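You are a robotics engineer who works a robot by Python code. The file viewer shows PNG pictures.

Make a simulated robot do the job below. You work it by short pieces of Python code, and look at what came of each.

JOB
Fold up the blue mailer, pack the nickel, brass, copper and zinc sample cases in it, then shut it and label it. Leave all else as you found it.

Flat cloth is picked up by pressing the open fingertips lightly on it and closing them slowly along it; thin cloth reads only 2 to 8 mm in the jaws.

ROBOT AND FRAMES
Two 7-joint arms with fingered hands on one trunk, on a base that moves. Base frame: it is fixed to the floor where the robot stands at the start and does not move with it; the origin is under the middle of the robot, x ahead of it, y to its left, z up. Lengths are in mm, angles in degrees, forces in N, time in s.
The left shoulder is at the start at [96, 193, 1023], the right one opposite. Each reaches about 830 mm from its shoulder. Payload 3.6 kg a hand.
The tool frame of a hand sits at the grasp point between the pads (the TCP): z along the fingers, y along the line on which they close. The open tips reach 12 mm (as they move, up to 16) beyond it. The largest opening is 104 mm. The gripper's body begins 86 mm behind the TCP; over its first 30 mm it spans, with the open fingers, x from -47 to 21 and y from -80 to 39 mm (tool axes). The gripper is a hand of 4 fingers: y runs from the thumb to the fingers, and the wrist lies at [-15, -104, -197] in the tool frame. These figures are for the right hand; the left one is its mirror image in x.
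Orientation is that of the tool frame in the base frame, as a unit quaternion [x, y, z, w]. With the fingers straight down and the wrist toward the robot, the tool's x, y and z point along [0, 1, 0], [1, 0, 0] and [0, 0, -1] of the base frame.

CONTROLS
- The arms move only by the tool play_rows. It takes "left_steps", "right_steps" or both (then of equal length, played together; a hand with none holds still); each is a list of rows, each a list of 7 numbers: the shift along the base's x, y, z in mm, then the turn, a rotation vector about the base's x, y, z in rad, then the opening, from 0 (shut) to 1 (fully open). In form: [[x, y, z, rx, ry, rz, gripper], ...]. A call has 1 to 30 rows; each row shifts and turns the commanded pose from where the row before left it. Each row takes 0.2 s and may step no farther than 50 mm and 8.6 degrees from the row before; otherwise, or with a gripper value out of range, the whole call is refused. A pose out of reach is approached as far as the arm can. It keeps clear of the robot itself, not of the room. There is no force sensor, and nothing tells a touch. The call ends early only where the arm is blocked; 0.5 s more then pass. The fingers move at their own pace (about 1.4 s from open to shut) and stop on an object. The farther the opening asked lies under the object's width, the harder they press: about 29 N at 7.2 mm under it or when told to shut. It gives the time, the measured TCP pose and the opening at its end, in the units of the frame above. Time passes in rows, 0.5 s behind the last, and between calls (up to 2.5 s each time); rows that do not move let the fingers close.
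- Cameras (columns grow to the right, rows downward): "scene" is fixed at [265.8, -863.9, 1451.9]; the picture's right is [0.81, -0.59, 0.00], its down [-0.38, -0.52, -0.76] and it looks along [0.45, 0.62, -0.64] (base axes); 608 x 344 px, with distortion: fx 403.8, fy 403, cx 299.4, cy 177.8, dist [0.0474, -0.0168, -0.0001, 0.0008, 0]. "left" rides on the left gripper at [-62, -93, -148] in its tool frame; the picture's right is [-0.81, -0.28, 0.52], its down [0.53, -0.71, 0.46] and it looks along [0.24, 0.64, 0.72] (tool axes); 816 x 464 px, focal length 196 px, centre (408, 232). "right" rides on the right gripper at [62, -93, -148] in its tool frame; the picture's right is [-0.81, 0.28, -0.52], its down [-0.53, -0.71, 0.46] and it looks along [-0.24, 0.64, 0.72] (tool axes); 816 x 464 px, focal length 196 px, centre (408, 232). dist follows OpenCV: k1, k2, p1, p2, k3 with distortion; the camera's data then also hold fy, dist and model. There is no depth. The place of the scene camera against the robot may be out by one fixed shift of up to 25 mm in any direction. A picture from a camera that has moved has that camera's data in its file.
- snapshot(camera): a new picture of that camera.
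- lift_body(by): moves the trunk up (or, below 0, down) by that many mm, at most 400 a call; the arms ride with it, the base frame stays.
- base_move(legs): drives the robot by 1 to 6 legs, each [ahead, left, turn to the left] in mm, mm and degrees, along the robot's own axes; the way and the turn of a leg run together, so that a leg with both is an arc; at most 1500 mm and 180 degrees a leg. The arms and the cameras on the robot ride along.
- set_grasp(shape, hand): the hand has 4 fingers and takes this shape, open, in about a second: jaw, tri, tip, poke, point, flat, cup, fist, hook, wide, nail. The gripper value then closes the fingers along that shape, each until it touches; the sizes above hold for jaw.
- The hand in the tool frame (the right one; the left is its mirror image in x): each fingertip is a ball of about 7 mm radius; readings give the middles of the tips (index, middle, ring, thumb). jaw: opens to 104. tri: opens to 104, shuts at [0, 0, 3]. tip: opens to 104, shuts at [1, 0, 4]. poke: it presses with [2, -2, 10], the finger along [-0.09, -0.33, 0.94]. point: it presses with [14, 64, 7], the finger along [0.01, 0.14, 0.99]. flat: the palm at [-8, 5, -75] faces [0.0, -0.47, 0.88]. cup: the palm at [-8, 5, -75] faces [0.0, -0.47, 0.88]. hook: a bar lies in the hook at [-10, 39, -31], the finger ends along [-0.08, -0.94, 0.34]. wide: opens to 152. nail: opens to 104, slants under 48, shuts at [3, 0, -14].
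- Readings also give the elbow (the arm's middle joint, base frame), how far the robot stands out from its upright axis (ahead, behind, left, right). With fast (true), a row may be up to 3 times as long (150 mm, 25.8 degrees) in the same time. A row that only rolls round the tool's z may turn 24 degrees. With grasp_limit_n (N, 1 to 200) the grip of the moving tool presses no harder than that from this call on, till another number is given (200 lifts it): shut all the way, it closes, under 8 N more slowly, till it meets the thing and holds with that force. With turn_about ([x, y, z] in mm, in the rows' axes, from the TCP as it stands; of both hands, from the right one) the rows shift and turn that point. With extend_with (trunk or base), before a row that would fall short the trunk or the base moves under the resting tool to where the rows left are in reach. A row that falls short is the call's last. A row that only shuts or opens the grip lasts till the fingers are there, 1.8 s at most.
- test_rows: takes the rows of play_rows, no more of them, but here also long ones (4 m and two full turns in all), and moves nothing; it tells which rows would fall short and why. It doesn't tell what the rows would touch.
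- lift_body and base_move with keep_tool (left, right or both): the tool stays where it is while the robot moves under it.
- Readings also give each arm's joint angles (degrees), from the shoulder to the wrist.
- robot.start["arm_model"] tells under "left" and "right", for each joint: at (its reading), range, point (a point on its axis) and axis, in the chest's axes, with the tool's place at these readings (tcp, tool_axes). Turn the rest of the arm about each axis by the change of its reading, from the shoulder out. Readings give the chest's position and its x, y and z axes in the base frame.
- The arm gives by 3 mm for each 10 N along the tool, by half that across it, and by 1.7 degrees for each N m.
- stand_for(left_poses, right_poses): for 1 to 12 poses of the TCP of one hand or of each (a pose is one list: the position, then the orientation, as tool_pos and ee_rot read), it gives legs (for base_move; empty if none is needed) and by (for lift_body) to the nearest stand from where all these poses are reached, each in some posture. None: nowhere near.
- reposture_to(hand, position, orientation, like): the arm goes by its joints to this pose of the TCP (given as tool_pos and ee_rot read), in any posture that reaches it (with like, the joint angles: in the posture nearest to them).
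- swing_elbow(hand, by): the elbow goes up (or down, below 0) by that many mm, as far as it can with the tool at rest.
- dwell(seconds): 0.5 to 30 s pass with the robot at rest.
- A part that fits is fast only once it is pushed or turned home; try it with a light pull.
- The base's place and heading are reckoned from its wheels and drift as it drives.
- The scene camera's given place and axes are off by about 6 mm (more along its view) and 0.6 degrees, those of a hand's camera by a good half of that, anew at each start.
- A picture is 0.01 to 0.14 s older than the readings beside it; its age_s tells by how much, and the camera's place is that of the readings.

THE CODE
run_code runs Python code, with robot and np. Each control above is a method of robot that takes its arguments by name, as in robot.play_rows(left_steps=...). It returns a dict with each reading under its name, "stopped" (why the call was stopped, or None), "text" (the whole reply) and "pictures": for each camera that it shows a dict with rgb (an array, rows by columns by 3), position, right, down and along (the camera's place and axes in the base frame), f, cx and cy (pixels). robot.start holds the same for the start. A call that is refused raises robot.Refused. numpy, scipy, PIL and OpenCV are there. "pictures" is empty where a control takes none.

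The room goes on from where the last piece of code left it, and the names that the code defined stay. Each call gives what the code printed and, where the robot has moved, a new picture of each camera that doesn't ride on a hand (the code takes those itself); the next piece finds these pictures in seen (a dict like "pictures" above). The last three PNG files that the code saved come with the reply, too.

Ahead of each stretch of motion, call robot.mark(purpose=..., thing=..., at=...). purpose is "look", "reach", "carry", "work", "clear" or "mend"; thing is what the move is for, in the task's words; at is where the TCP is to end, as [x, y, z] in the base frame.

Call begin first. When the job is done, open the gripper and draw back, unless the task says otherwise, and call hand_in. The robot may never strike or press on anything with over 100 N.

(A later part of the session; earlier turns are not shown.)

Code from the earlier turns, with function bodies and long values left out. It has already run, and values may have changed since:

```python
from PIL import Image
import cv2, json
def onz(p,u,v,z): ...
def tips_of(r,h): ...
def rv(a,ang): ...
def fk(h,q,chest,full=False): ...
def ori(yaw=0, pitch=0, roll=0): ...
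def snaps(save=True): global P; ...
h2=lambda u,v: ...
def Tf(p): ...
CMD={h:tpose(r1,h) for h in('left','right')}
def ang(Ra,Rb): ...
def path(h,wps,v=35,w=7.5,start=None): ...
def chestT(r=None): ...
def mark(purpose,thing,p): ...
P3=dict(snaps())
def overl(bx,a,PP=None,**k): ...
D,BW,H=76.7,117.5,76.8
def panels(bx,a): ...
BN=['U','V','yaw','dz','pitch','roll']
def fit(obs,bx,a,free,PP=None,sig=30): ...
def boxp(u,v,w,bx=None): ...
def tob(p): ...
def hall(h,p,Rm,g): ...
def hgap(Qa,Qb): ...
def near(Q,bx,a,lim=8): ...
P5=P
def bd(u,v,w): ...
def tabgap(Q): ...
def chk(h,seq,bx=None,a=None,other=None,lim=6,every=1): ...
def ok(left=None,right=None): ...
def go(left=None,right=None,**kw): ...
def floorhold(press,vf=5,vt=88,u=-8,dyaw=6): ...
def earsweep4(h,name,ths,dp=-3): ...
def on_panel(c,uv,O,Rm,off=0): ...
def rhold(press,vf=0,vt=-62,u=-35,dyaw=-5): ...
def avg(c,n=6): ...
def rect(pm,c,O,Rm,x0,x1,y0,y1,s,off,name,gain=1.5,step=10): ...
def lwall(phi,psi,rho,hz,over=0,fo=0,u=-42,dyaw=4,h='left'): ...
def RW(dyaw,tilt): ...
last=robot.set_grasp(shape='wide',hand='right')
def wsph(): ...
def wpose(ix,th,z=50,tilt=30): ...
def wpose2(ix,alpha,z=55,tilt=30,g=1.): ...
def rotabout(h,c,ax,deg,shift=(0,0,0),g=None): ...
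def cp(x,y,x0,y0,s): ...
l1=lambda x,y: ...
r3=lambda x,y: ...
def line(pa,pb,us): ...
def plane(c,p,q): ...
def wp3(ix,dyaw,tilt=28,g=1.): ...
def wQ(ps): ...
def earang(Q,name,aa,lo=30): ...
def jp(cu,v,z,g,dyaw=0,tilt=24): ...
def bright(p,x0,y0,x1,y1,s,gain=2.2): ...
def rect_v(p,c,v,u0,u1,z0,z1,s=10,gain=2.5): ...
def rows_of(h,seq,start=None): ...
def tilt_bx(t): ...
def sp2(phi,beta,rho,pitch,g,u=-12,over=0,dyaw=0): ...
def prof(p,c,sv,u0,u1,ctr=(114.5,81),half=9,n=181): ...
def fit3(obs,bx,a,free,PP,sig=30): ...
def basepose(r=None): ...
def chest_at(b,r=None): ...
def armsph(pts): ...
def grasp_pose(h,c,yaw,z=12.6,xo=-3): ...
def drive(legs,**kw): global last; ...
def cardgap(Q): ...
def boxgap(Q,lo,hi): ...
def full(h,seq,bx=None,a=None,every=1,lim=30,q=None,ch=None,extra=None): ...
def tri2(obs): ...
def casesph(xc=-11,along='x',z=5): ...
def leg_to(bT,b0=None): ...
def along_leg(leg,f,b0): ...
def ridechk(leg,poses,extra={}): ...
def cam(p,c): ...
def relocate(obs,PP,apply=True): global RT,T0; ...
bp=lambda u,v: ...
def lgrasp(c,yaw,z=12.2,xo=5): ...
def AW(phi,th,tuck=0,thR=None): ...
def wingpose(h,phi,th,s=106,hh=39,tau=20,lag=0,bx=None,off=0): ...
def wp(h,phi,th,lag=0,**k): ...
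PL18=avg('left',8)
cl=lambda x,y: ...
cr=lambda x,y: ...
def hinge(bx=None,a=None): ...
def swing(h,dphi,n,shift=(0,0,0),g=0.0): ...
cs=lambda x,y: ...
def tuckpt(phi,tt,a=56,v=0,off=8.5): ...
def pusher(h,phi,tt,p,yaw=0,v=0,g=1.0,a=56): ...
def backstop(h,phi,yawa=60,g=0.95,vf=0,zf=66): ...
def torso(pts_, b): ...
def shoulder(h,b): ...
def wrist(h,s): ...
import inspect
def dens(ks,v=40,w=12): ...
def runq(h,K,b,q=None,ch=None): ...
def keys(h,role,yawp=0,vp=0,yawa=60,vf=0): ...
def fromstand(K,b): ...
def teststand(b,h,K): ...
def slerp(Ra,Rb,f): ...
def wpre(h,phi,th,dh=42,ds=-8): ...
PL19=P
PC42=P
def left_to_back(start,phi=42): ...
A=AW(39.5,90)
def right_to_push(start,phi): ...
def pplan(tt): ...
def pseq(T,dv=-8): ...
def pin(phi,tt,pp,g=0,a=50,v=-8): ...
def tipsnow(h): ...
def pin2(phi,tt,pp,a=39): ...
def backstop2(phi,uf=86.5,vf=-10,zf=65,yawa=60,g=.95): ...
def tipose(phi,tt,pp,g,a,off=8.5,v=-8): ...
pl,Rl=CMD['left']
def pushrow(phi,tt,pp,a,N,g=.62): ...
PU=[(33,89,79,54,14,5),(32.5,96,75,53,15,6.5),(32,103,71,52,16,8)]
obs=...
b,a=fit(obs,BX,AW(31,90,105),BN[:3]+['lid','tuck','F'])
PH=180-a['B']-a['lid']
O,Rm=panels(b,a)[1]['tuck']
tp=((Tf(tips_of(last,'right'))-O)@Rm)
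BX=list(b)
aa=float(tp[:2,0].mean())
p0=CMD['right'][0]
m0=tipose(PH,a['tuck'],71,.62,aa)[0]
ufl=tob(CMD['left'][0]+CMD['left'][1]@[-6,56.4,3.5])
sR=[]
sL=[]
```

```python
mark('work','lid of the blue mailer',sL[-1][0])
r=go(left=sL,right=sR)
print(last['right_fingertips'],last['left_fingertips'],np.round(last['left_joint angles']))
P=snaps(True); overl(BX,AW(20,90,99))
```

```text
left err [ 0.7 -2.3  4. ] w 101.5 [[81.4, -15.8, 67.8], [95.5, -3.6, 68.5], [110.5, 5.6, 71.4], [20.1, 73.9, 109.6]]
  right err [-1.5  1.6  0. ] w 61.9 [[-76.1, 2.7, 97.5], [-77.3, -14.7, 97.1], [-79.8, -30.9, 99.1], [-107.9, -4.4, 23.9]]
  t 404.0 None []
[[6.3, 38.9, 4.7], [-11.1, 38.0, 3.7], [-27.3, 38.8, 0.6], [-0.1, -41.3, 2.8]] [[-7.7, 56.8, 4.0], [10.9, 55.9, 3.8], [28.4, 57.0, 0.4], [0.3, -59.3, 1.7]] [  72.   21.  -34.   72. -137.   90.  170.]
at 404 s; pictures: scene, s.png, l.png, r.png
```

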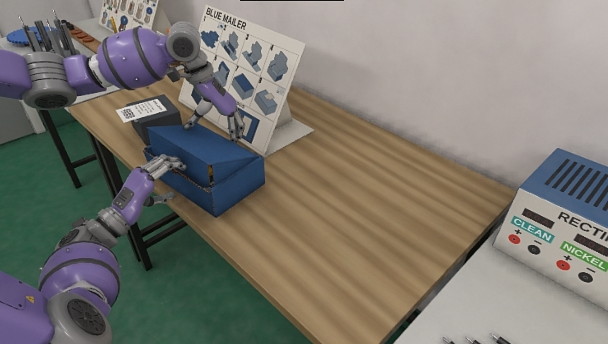

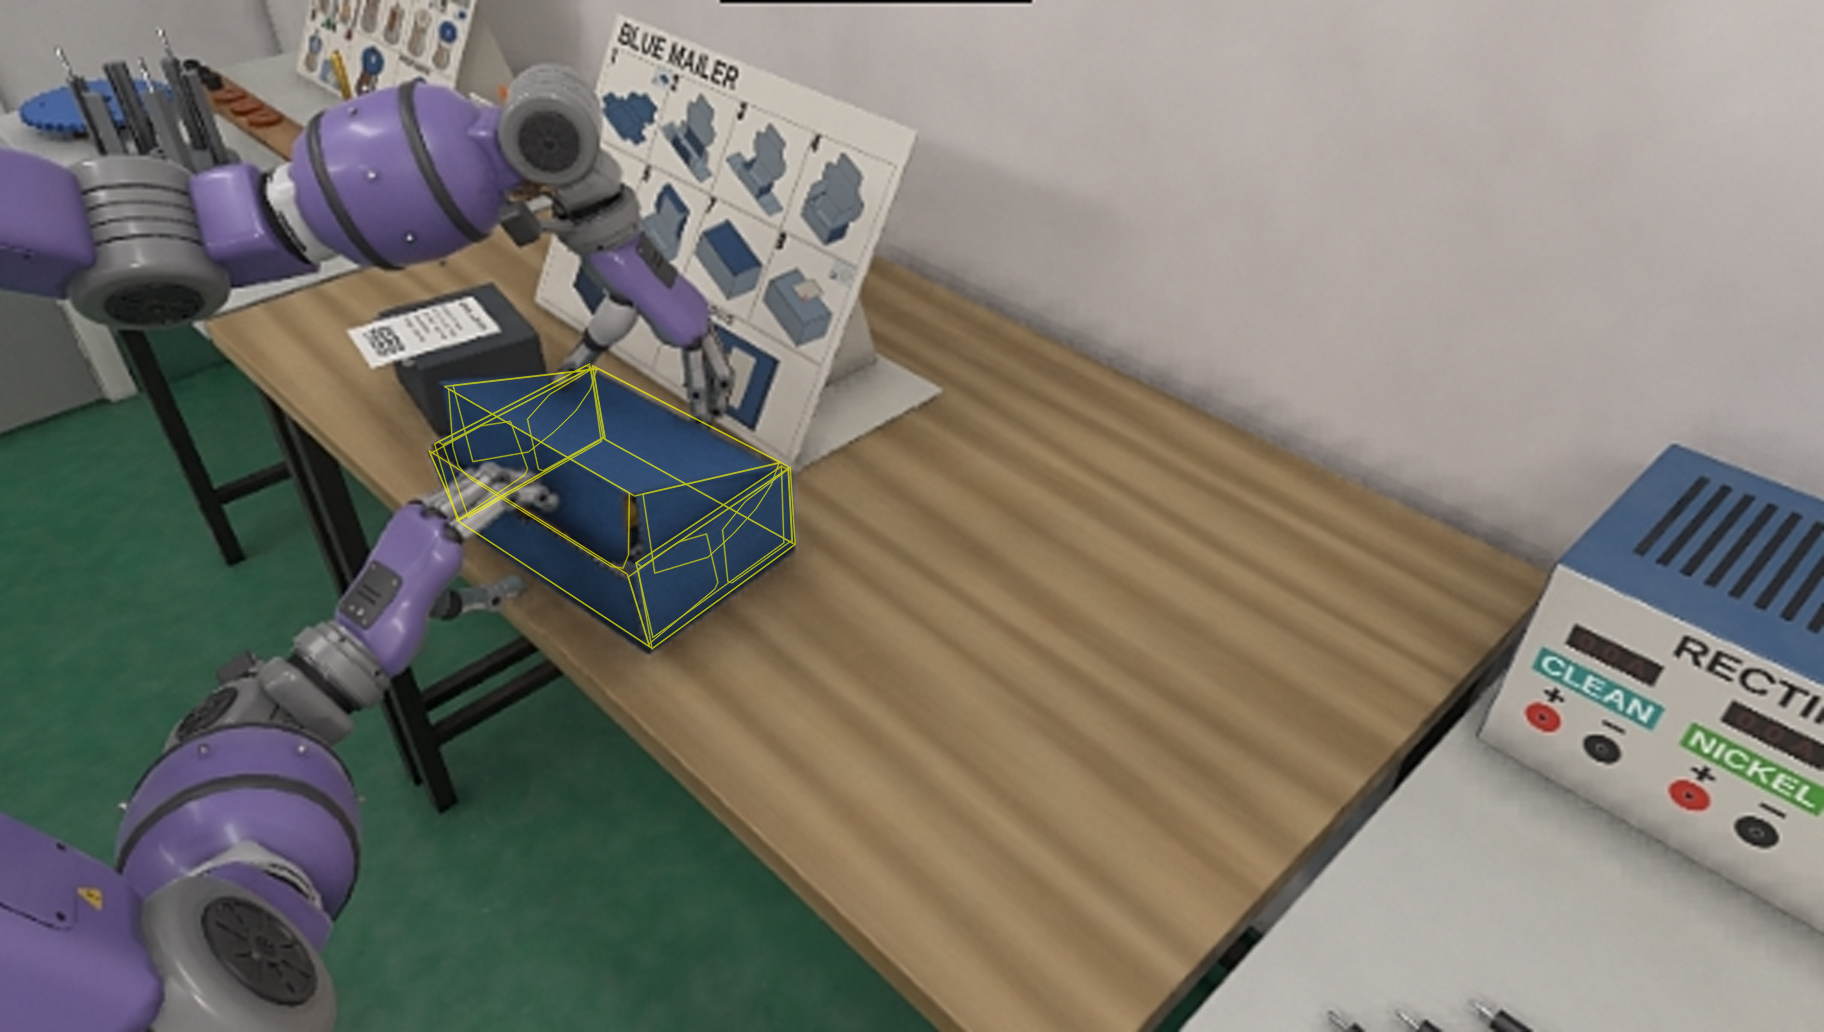

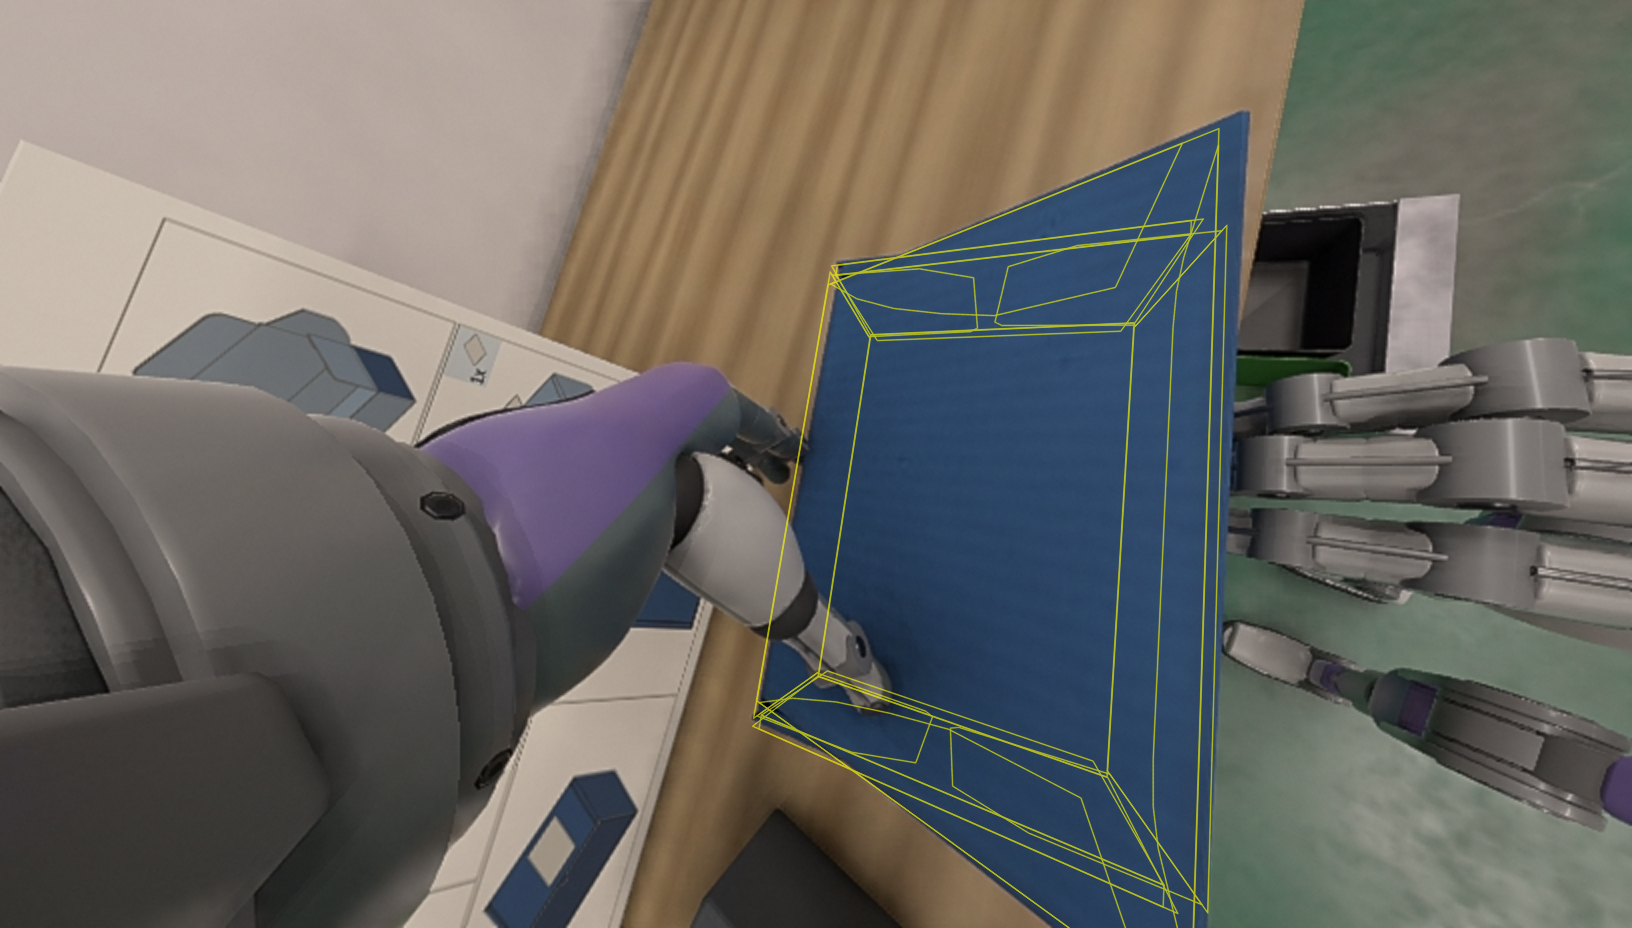

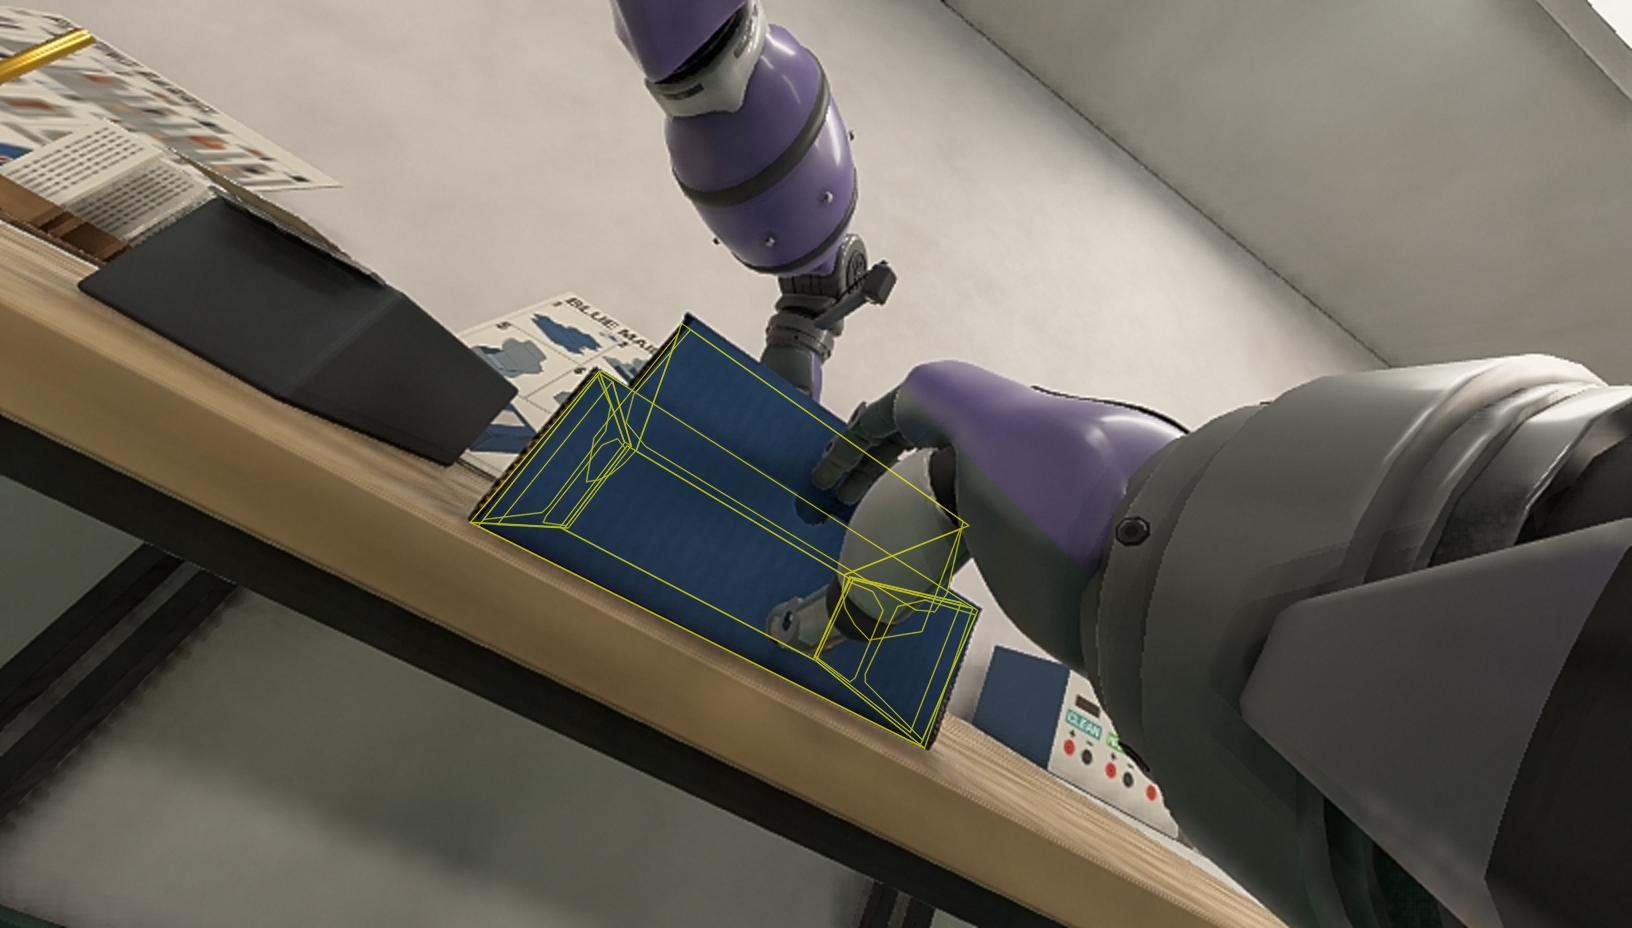

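```python
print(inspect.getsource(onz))
b19=[126.0,171.5,5.0,1.2,0,0]
def tob2(p,b): return (rv([0,0,1],-b[2])@(np.array(p)-boxp(0,0,0,b)).T).T
C=cam(PL19['left'],'left')
for n,z,pts in(('zinc',37,[(945,376),(1002,400),(956,512),(907,478)]),('copper',26,[(958,376),(1014,399)]),('nickel',14,[(897,346),(937,367),(900,450),(867,430)])):
    print(n,[tob2(onz(C,h2(*uv),z),b19).round().tolist() for uv in pts])
C=cam(PL19['right'],'right')
for n,z,pts in(('zinc',37,[(771,392),(806,389),(778,478)]),('copper',26,[(757,392),(768,476)]),('brass',14,[(738,408),(745,463)]),('nickel',14,[(723,405),(731,499)])):
    print(n,[tob2(onz(C,h2(*uv),z),b19).round().tolist() for uv in pts])
```

```text
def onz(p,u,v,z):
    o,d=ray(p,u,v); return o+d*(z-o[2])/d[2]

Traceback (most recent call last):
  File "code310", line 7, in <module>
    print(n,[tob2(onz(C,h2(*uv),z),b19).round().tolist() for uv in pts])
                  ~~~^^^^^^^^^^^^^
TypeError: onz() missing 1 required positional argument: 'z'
at 404 s; pictures: none, as the robot has not moved
```

```python
C=cam(PL19['left'],'left')
for n,z,pts in(('zinc',37,[(945,376),(1002,400),(956,512),(907,478)]),('copper',26,[(958,376),(1014,399)]),('nickel',14,[(897,346),(937,367),(900,450),(867,430)])):
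    print(n,[tob2(onz(C,*h2(*uv),z),b19).round().tolist() for uv in pts])
C=cam(PL19['right'],'right')
for n,z,pts in(('zinc',37,[(771,392),(806,389),(778,478)]),('copper',26,[(757,392),(768,476)]),('brass',14,[(738,408),(745,463)]),('nickel',14,[(723,405),(731,499)])):
    print(n,[tob2(onz(C,*h2(*uv),z),b19).round().tolist() for uv in pts])
bright(PL19['left'],420,150,540,280,8,1.6) if False else None
```

```text
zinc [[-47.0, 15.0, 37.0], [-51.0, 68.0, 37.0], [32.0, 74.0, 37.0], [41.0, 19.0, 37.0]]
copper [[-48.0, 17.0, 26.0], [-52.0, 67.0, 26.0]]
nickel [[-42.0, -79.0, 14.0], [-43.0, -19.0, 14.0], [40.0, -25.0, 14.0], [49.0, -82.0, 14.0]]
zinc [[-49.0, 13.0, 37.0], [-47.0, 70.0, 37.0], [33.0, 12.0, 37.0]]
copper [[-49.0, 7.0, 26.0], [31.0, 10.0, 26.0]]
brass [[-37.0, -8.0, 14.0], [15.0, -7.0, 14.0]]
nickel [[-41.0, -25.0, 14.0], [43.0, -30.0, 14.0]]
at 404 s; pictures: none, as the robot has not moved
```

```python
obs=[('left','lid',3,(1246,112)),('left','oR',(77,-79),(836,262)),('left','oL',(77,79),(759,726)),('right','lid',2,(687,315)),('scene','lid',3,(634,491)),('scene','lid',2,(441,383)),
('right','base',(-78,-119),(928,750)),('right','base',(-78,119),(468,520)),('right','F',(-H,-116),(981,608)),('right','F',(-H,116),(596,367))]
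b,a=fit(obs,BX,AW(21,90,99),BN[:3]+['lid','F']); PH=180-a['B']-a['lid']; print('phi',PH); BX=list(b)
def lidtip(phi,s,off,pp,v=-8,g=.62):
    O,Rm=panels(BX,AW(phi,90))[1]['lid']; Rt=ori(BX[2],pp); return O+Rm@[s,v,-off]-Rt@[-2.5,7.5+51.5*g,3.8],Rt,g
def tipat(u,v,z,pp,g=.62):
    Rt=ori(BX[2],pp); return boxp(u,v,z)-Rt@[-2.5,7.5+51.5*g,3.8],Rt,g
s1=path('right',[(*tipat(-92,-7,106,66),2),(*tipat(-86,-7,146,60),2),(*lidtip(PH,137,15,55),2)])
s2=[lidtip(f,137,8.5,55) for f in np.linspace(PH,1,7)[1:]]
chk('right',s1,a=AW(PH,90,95),lim=12,other=(*CMD['left'],.95))
chk('right',s2,a=[AW(f,90,92) for f in np.linspace(PH,1,7)[1:]],lim=12,other=(*CMD['left'],.95))
Lp=fk('left',np.array(last['left_joint angles']),chestT(),True)[2]
print('to left arm',[round(hgap(hall('right',*s),armsph(Lp))) for s in s1],[round(hgap(hall('right',*s),hall('left',*CMD['left'],.95))) for s in s1])
print(ok(right=s1+s2))
```

```text
fit [111.9, 164.9, 6.0, 1.0, 0.0, 0.0] {'F': 86.5, 'B': 89.3, 'lid': 69.0, 'oL': 90, 'wL': 90, 'eBL': 90, 'eFL': 90, 'sL': 90, 'iL': 90, 'eFR': 90, 'eBR': 90, 'oR': 90, 'sR': 90, 'iR': 90, 'wR': 90, 'tuck': 99} res [1.9, 1.4, 1.5, 0.9, 1.6, 0.4, 3.1, 4.1, 1.4, 0.7]
phi 21.739743368542463
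    right 0 {'tuck': 6.0}
    right 4 {'lid': 6.9, 'tuck': 6.9}
    right 5 {'F': -2.3, 'lid': 6.5, 'tuck': 4.6}
    right 0 {'F': 4.7, 'lid': -0.1, 'tuck': 3.9}
    right 1 {'F': 8.3, 'lid': -0.1, 'tuck': 4.1}
    right 2 {'F': 11.4, 'lid': -0.1, 'tuck': 4.3}
    right 3 {'lid': -0.1, 'tuck': 4.6}
    right 4 {'lid': -0.1, 'tuck': 4.8}
    right 5 {'lid': -0.1, 'tuck': 5.0}
to left arm [144, 141, 124, 111, 104, 95] [118, 123, 118, 100, 91, 73]
True
at 404 s; pictures: scene
```

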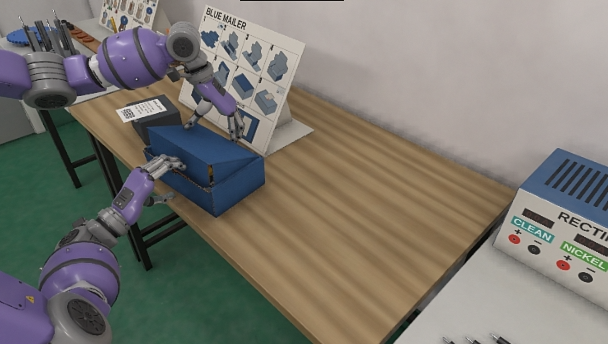

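```python
s1=path('right',[(*tipat(-93,-7,107,64),2),(*tipat(-88,-7,148,52),2),(*lidtip(PH,136,15,42),2)])
fs=np.linspace(PH,0.5,7)[1:]
s2=[lidtip(f,136,8.5,np.interp(f,[0,PH],[50,42])) for f in fs]
chk('right',s1,a=AW(PH,90,95),lim=9); chk('right',s2,a=[AW(f,90,92) for f in fs],lim=4)
pl,Rl=CMD['left']; sL=[(pl+bd(2.5,0,0),Rl,.95),(pl+bd(5,0,0),Rl,.95)]
mark('reach','lid of the blue mailer',s1[-1][0])
r=go(left=sL,right=s1)
mark('work','lid of the blue mailer',s2[-1][0])
r=go(right=s2)
print(last['right_fingertips'],last['left_fingertips'])
P=snaps(True); overl(BX,AW(0,90,90))
```

```text
right 0 {'tuck': 6.4}
    right 4 {'lid': 8.7, 'tuck': 8.7}
    right 5 {'lid': 6.4}
    right 0 {'lid': -0.1}
    right 1 {'lid': -0.1}
    right 2 {'lid': -0.1}
    right 3 {'lid': -0.1}
    right 4 {'lid': -0.1}
    right 5 {'lid': -0.1}
  left err [-1.9 -0.2  2.9] w 94.6 [[89.7, -12.3, 67.3], [101.5, -0.7, 67.2], [116.5, 8.5, 70.1], [27.5, 75.0, 107.3]]
  right err [-0.4 -0.1  2.3] w 63.5 [[-43.9, 0.1, 145.8], [-44.1, -16.4, 145.3], [-46.2, -32.8, 148.0], [-104.1, -5.8, 92.5]]
  t 405.8 None []
  left err [-2.1 -0.4 -1.3] w 97.6 [[89.5, -12.7, 63.6], [101.3, -1.2, 63.5], [116.4, 8.0, 66.4], [26.5, 75.6, 102.8]]
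  right err [ 0.6 -0.3  1.8] w 64.8 [[-57.4, -0.5, 91.8], [-57.5, -16.3, 91.8], [-60.7, -33.0, 92.6], [-110.3, -6.0, 29.6]]
  t 407.4 None []
[[5.2, 40.4, 3.5], [-10.6, 40.3, 3.5], [-27.3, 38.8, 0.6], [-0.1, -41.3, 2.8]] [[-5.5, 57.4, 3.0], [10.9, 55.9, 3.8], [28.4, 57.0, 0.4], [0.3, -57.8, 2.4]]
at 407 s; pictures: scene, s.png, l.png, r.png
```

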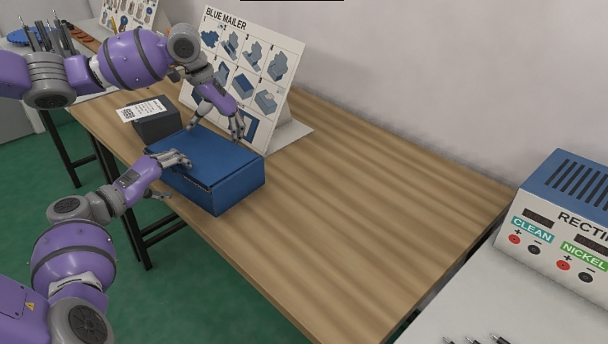

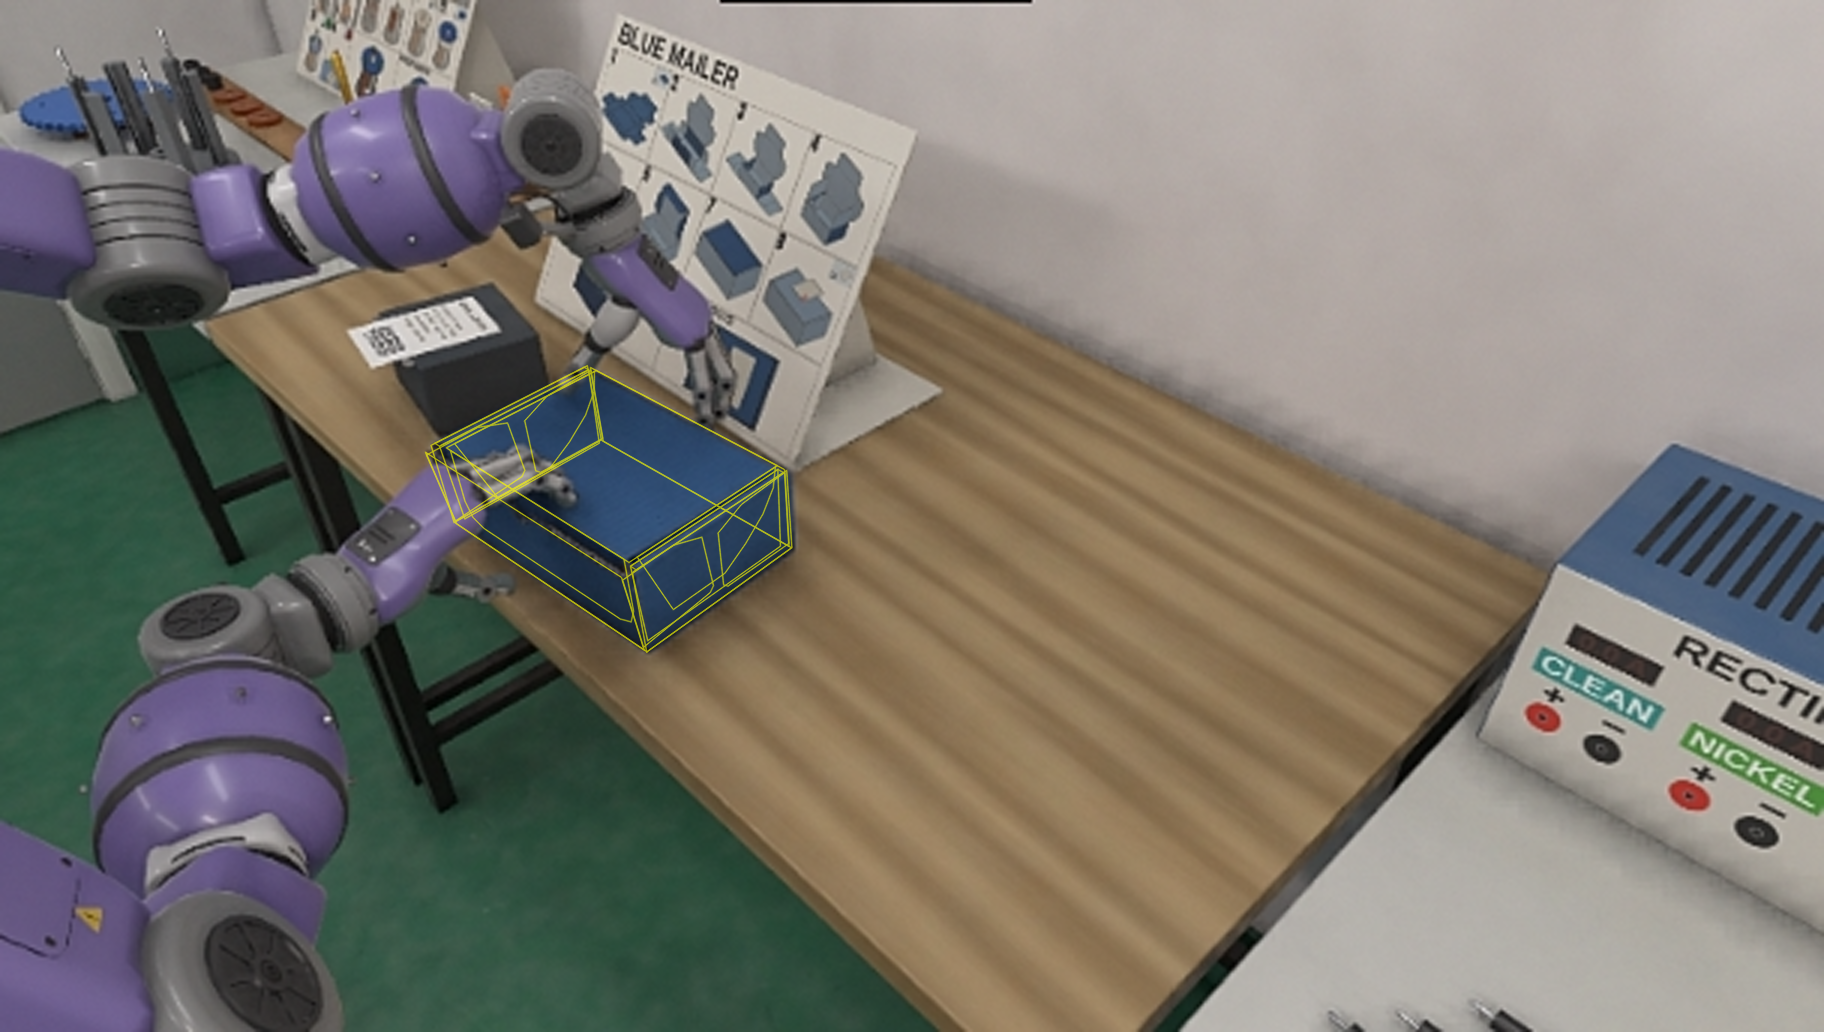

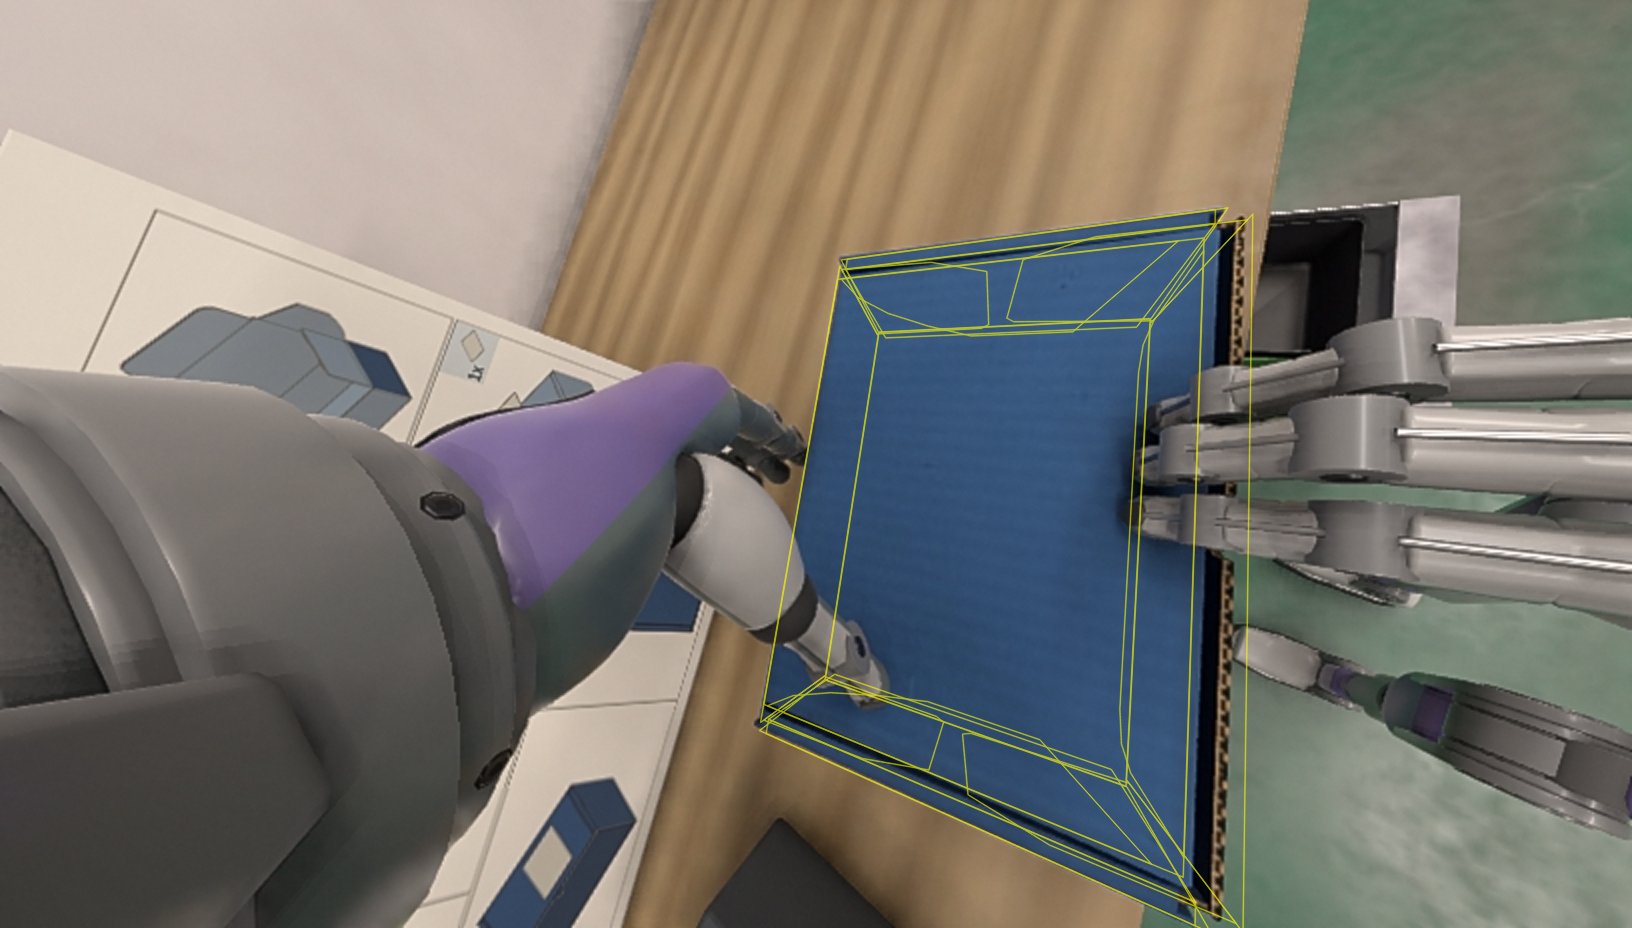

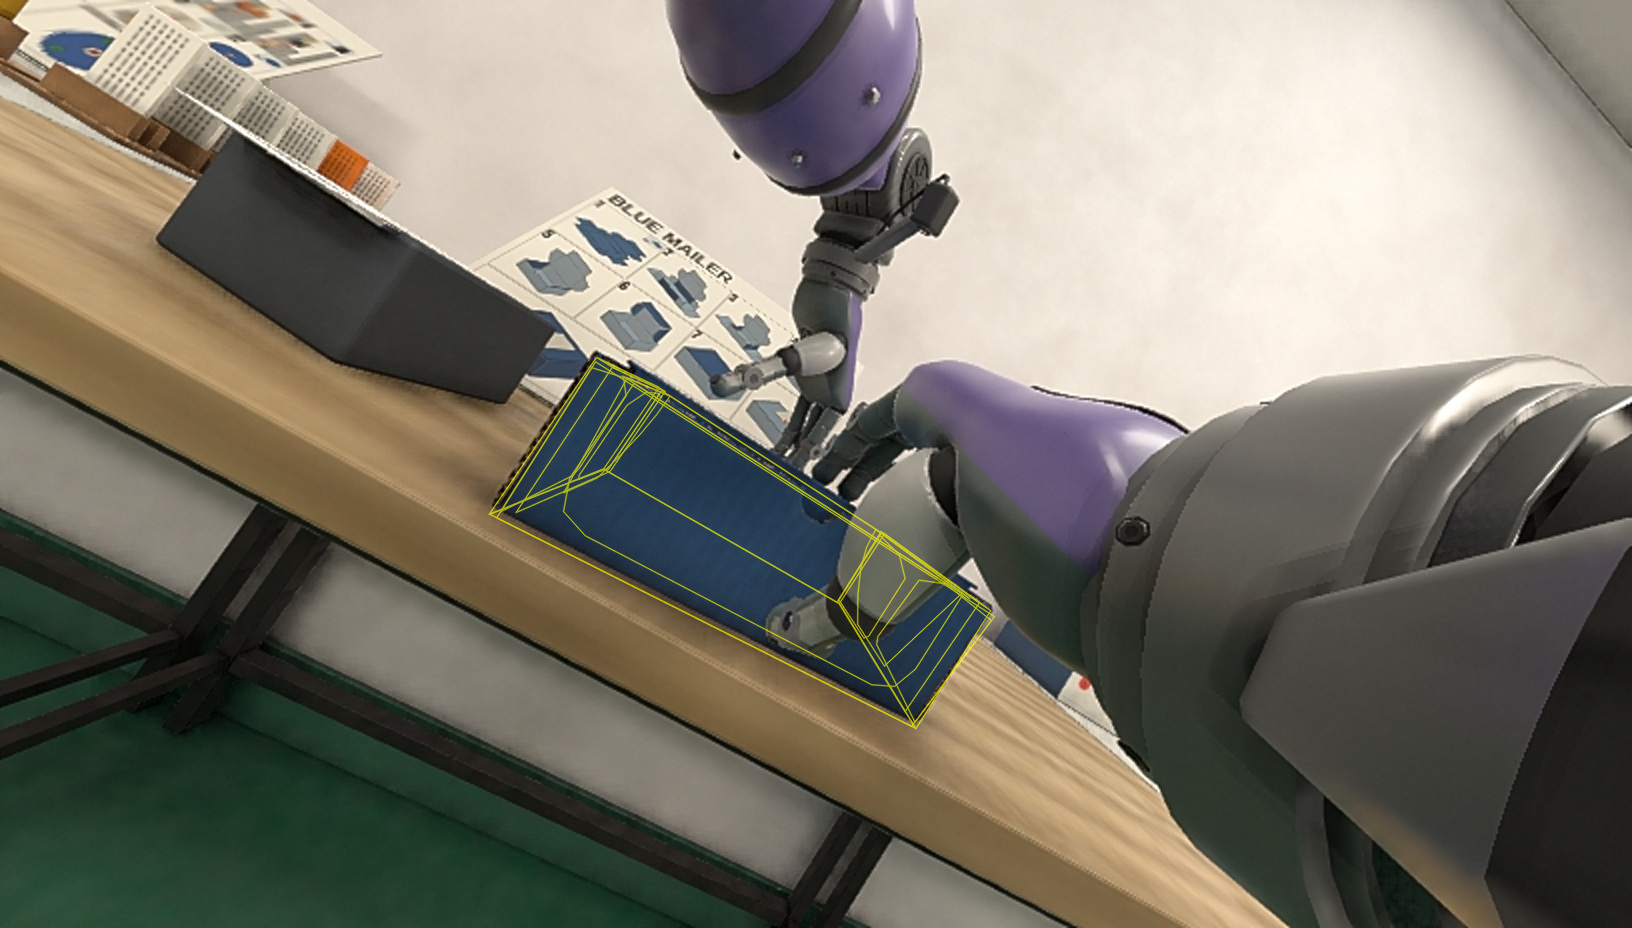

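```python
p,Rm=CMD['right']
s=[(p+bd(0,0,-3.5),Rm,.62),(p+bd(0,0,-7),Rm,.62),(p+bd(0,0,-7),Rm,.62)]
mark('work','lid of the blue mailer',s[-1][0])
r=go(right=s)
Pd=snaps(False)
mark('clear','lid of the blue mailer',p+bd(0,0,16))
r=go(right=[(p+bd(0,0,3),Rm,.62),(p+bd(0,0,16),Rm,.62)])
P=snaps(True); overl([BX[0]+2]+BX[1:],AW(0,90,90))
```

```text
left err [-2.2 -0.3 -1.4] w 97.6 [[89.4, -12.7, 63.5], [101.2, -1.1, 63.4], [116.3, 8.0, 66.3], [26.4, 75.6, 102.7]]
  right err [0.3 0.3 1.1] w 63.2 [[-58.4, 0.7, 82.0], [-57.6, -15.0, 82.3], [-61.1, -32.4, 85.0], [-110.7, -5.5, 21.9]]
  t 408.1 None []
  left err [-2.  -0.4 -1.5] w 97.6 [[89.6, -12.7, 63.4], [101.4, -1.2, 63.3], [116.5, 8.0, 66.2], [26.6, 75.6, 102.6]]
  right err [ 0.8  0.6 -0. ] w 63.7 [[-56.6, 1.4, 105.2], [-57.9, -15.3, 104.7], [-60.4, -32.1, 106.7], [-110.4, -5.1, 44.0]]
  t 409.0 None []
at 409 s; pictures: scene, s.png, l.png, r.png
```

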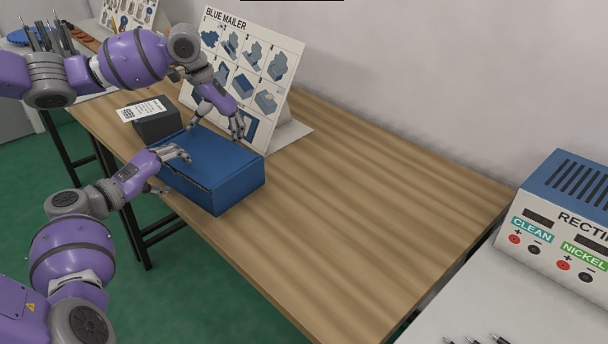

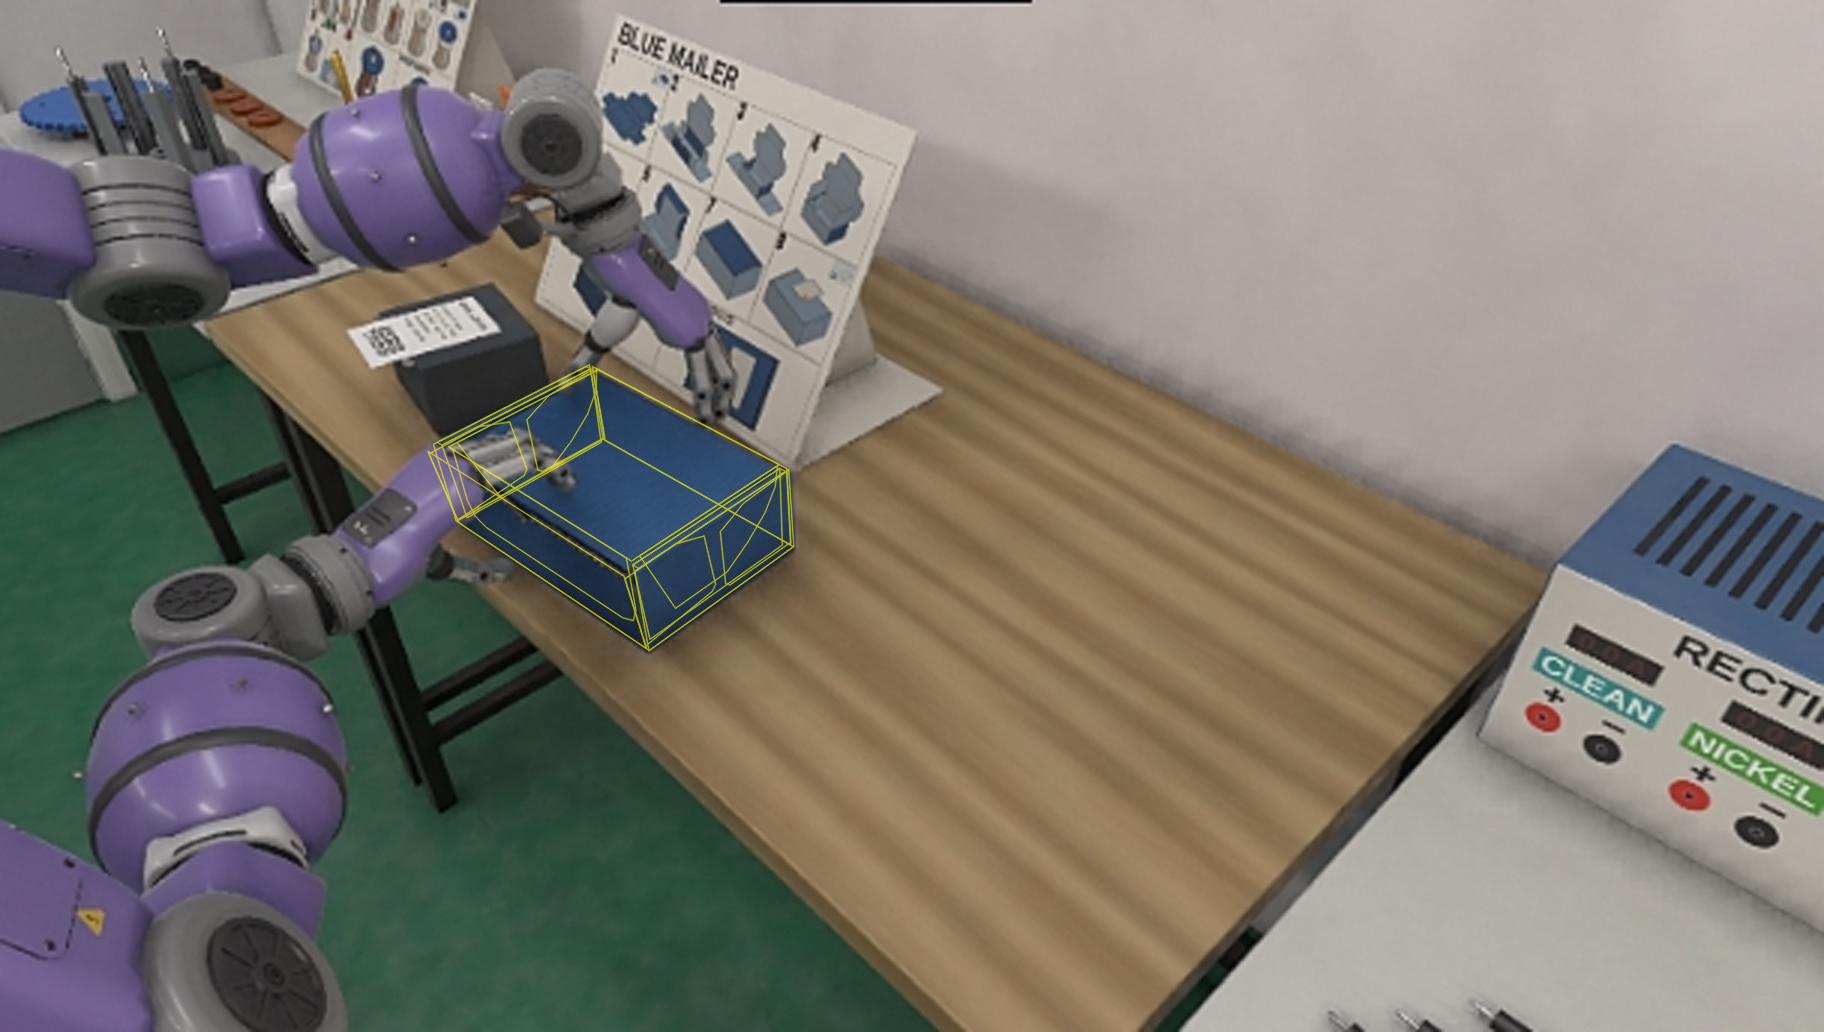

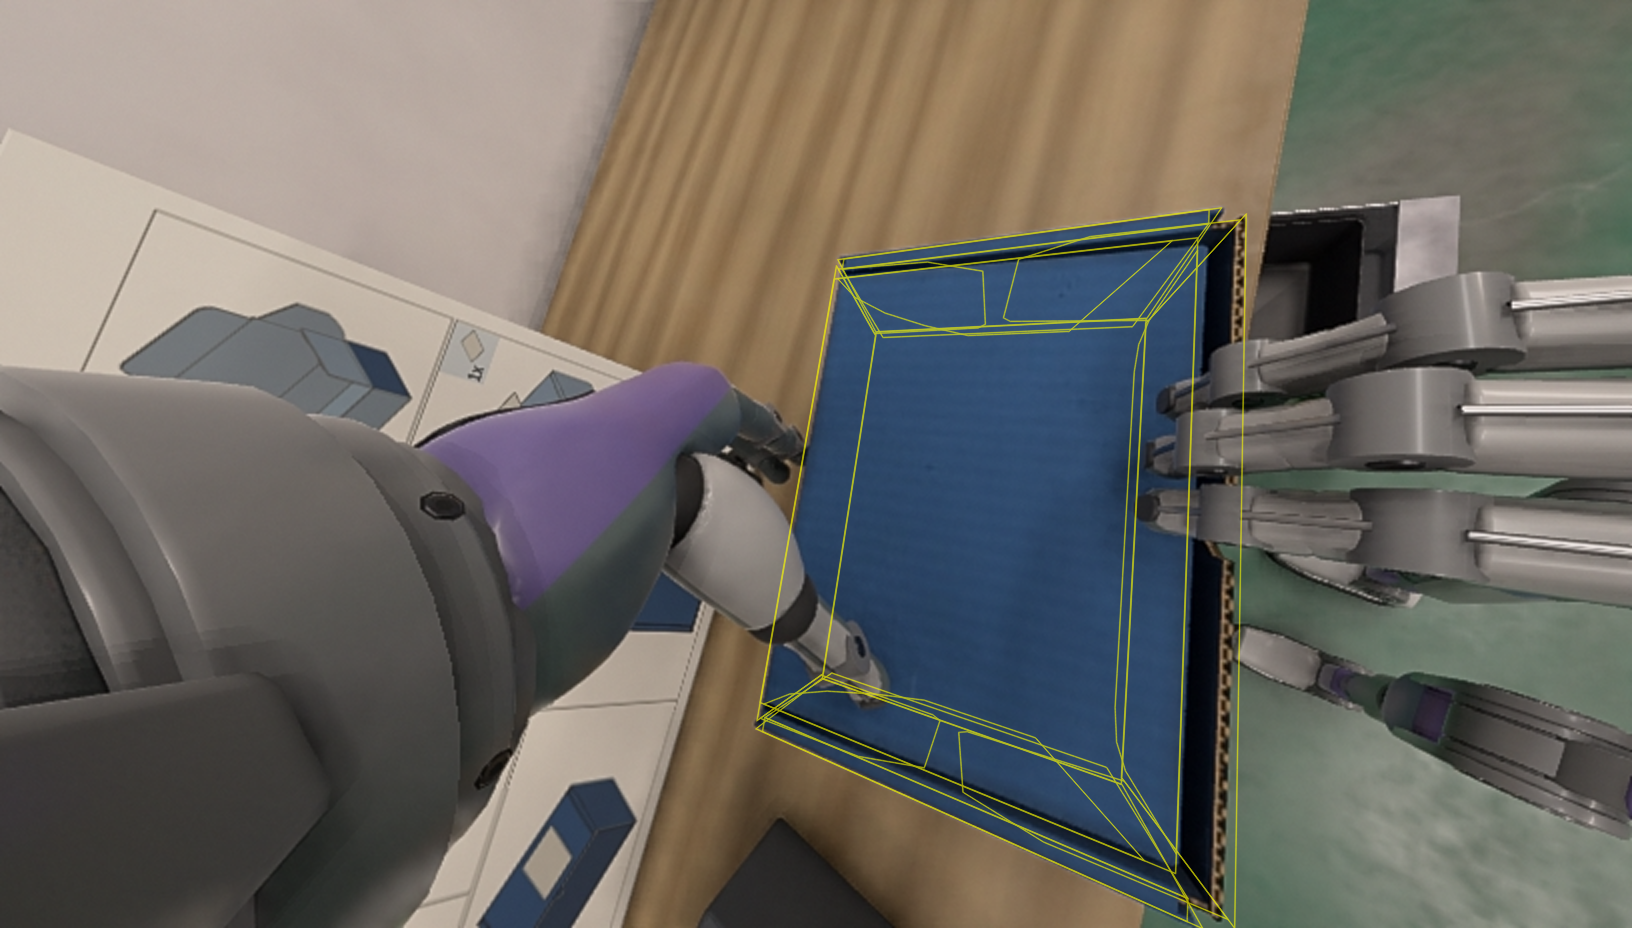

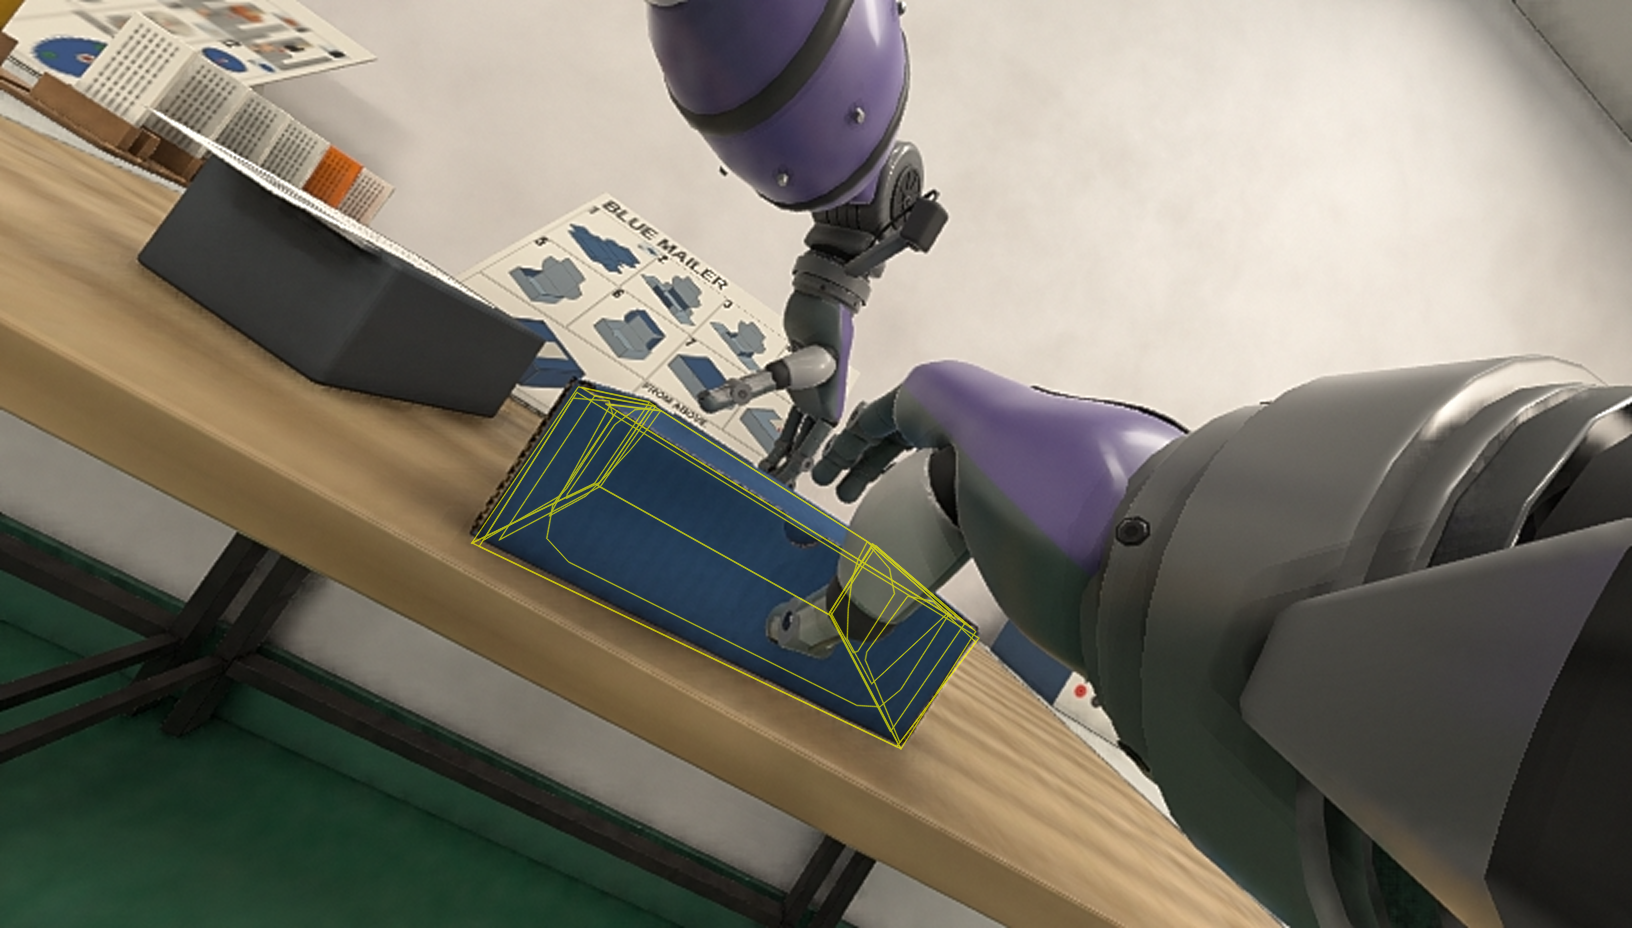

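```python
PCL=P
for n in['PL18','PL11','PL15','P17','P3','P5']:
    v=globals()[n]; print(n,list(v.keys()) if 'rgb' not in v else 'single')
def rect(img,quad,w=700,h=480,m=60):
    Hm=cv2.getPerspectiveTransform(np.float32(quad),np.float32([[m,m],[m+w,m],[m+w,m+h],[m,m+h]]))
    return cv2.warpPerspective(img,Hm,(w+2*m,h+2*m),flags=cv2.INTER_CUBIC)
im=PL18['left']['rgb'] if 'left' in PL18 else PL18['rgb']
Image.fromarray(cv2.resize(im[310:400,400:510],None,fx=10,fy=10,interpolation=cv2.INTER_CUBIC)).save('s.png')
Image.fromarray(cv2.resize(PC42['scene']['rgb'][75:160,170:285],None,fx=10,fy=10,interpolation=cv2.INTER_CUBIC)).save('l.png')
Image.fromarray(np.vstack([cv2.resize(P3['left']['rgb'],None,fx=1.4,fy=1.4),cv2.resize(P5['left']['rgb'],None,fx=1.4,fy=1.4)])).save('r.png')
```

```text
PL18 single
PL11 single
PL15 single
P17 ['scene', 'left', 'right']
P3 ['scene', 'left', 'right']
P5 ['scene', 'left', 'right']
at 409 s; pictures: s.png, l.png, r.png
```

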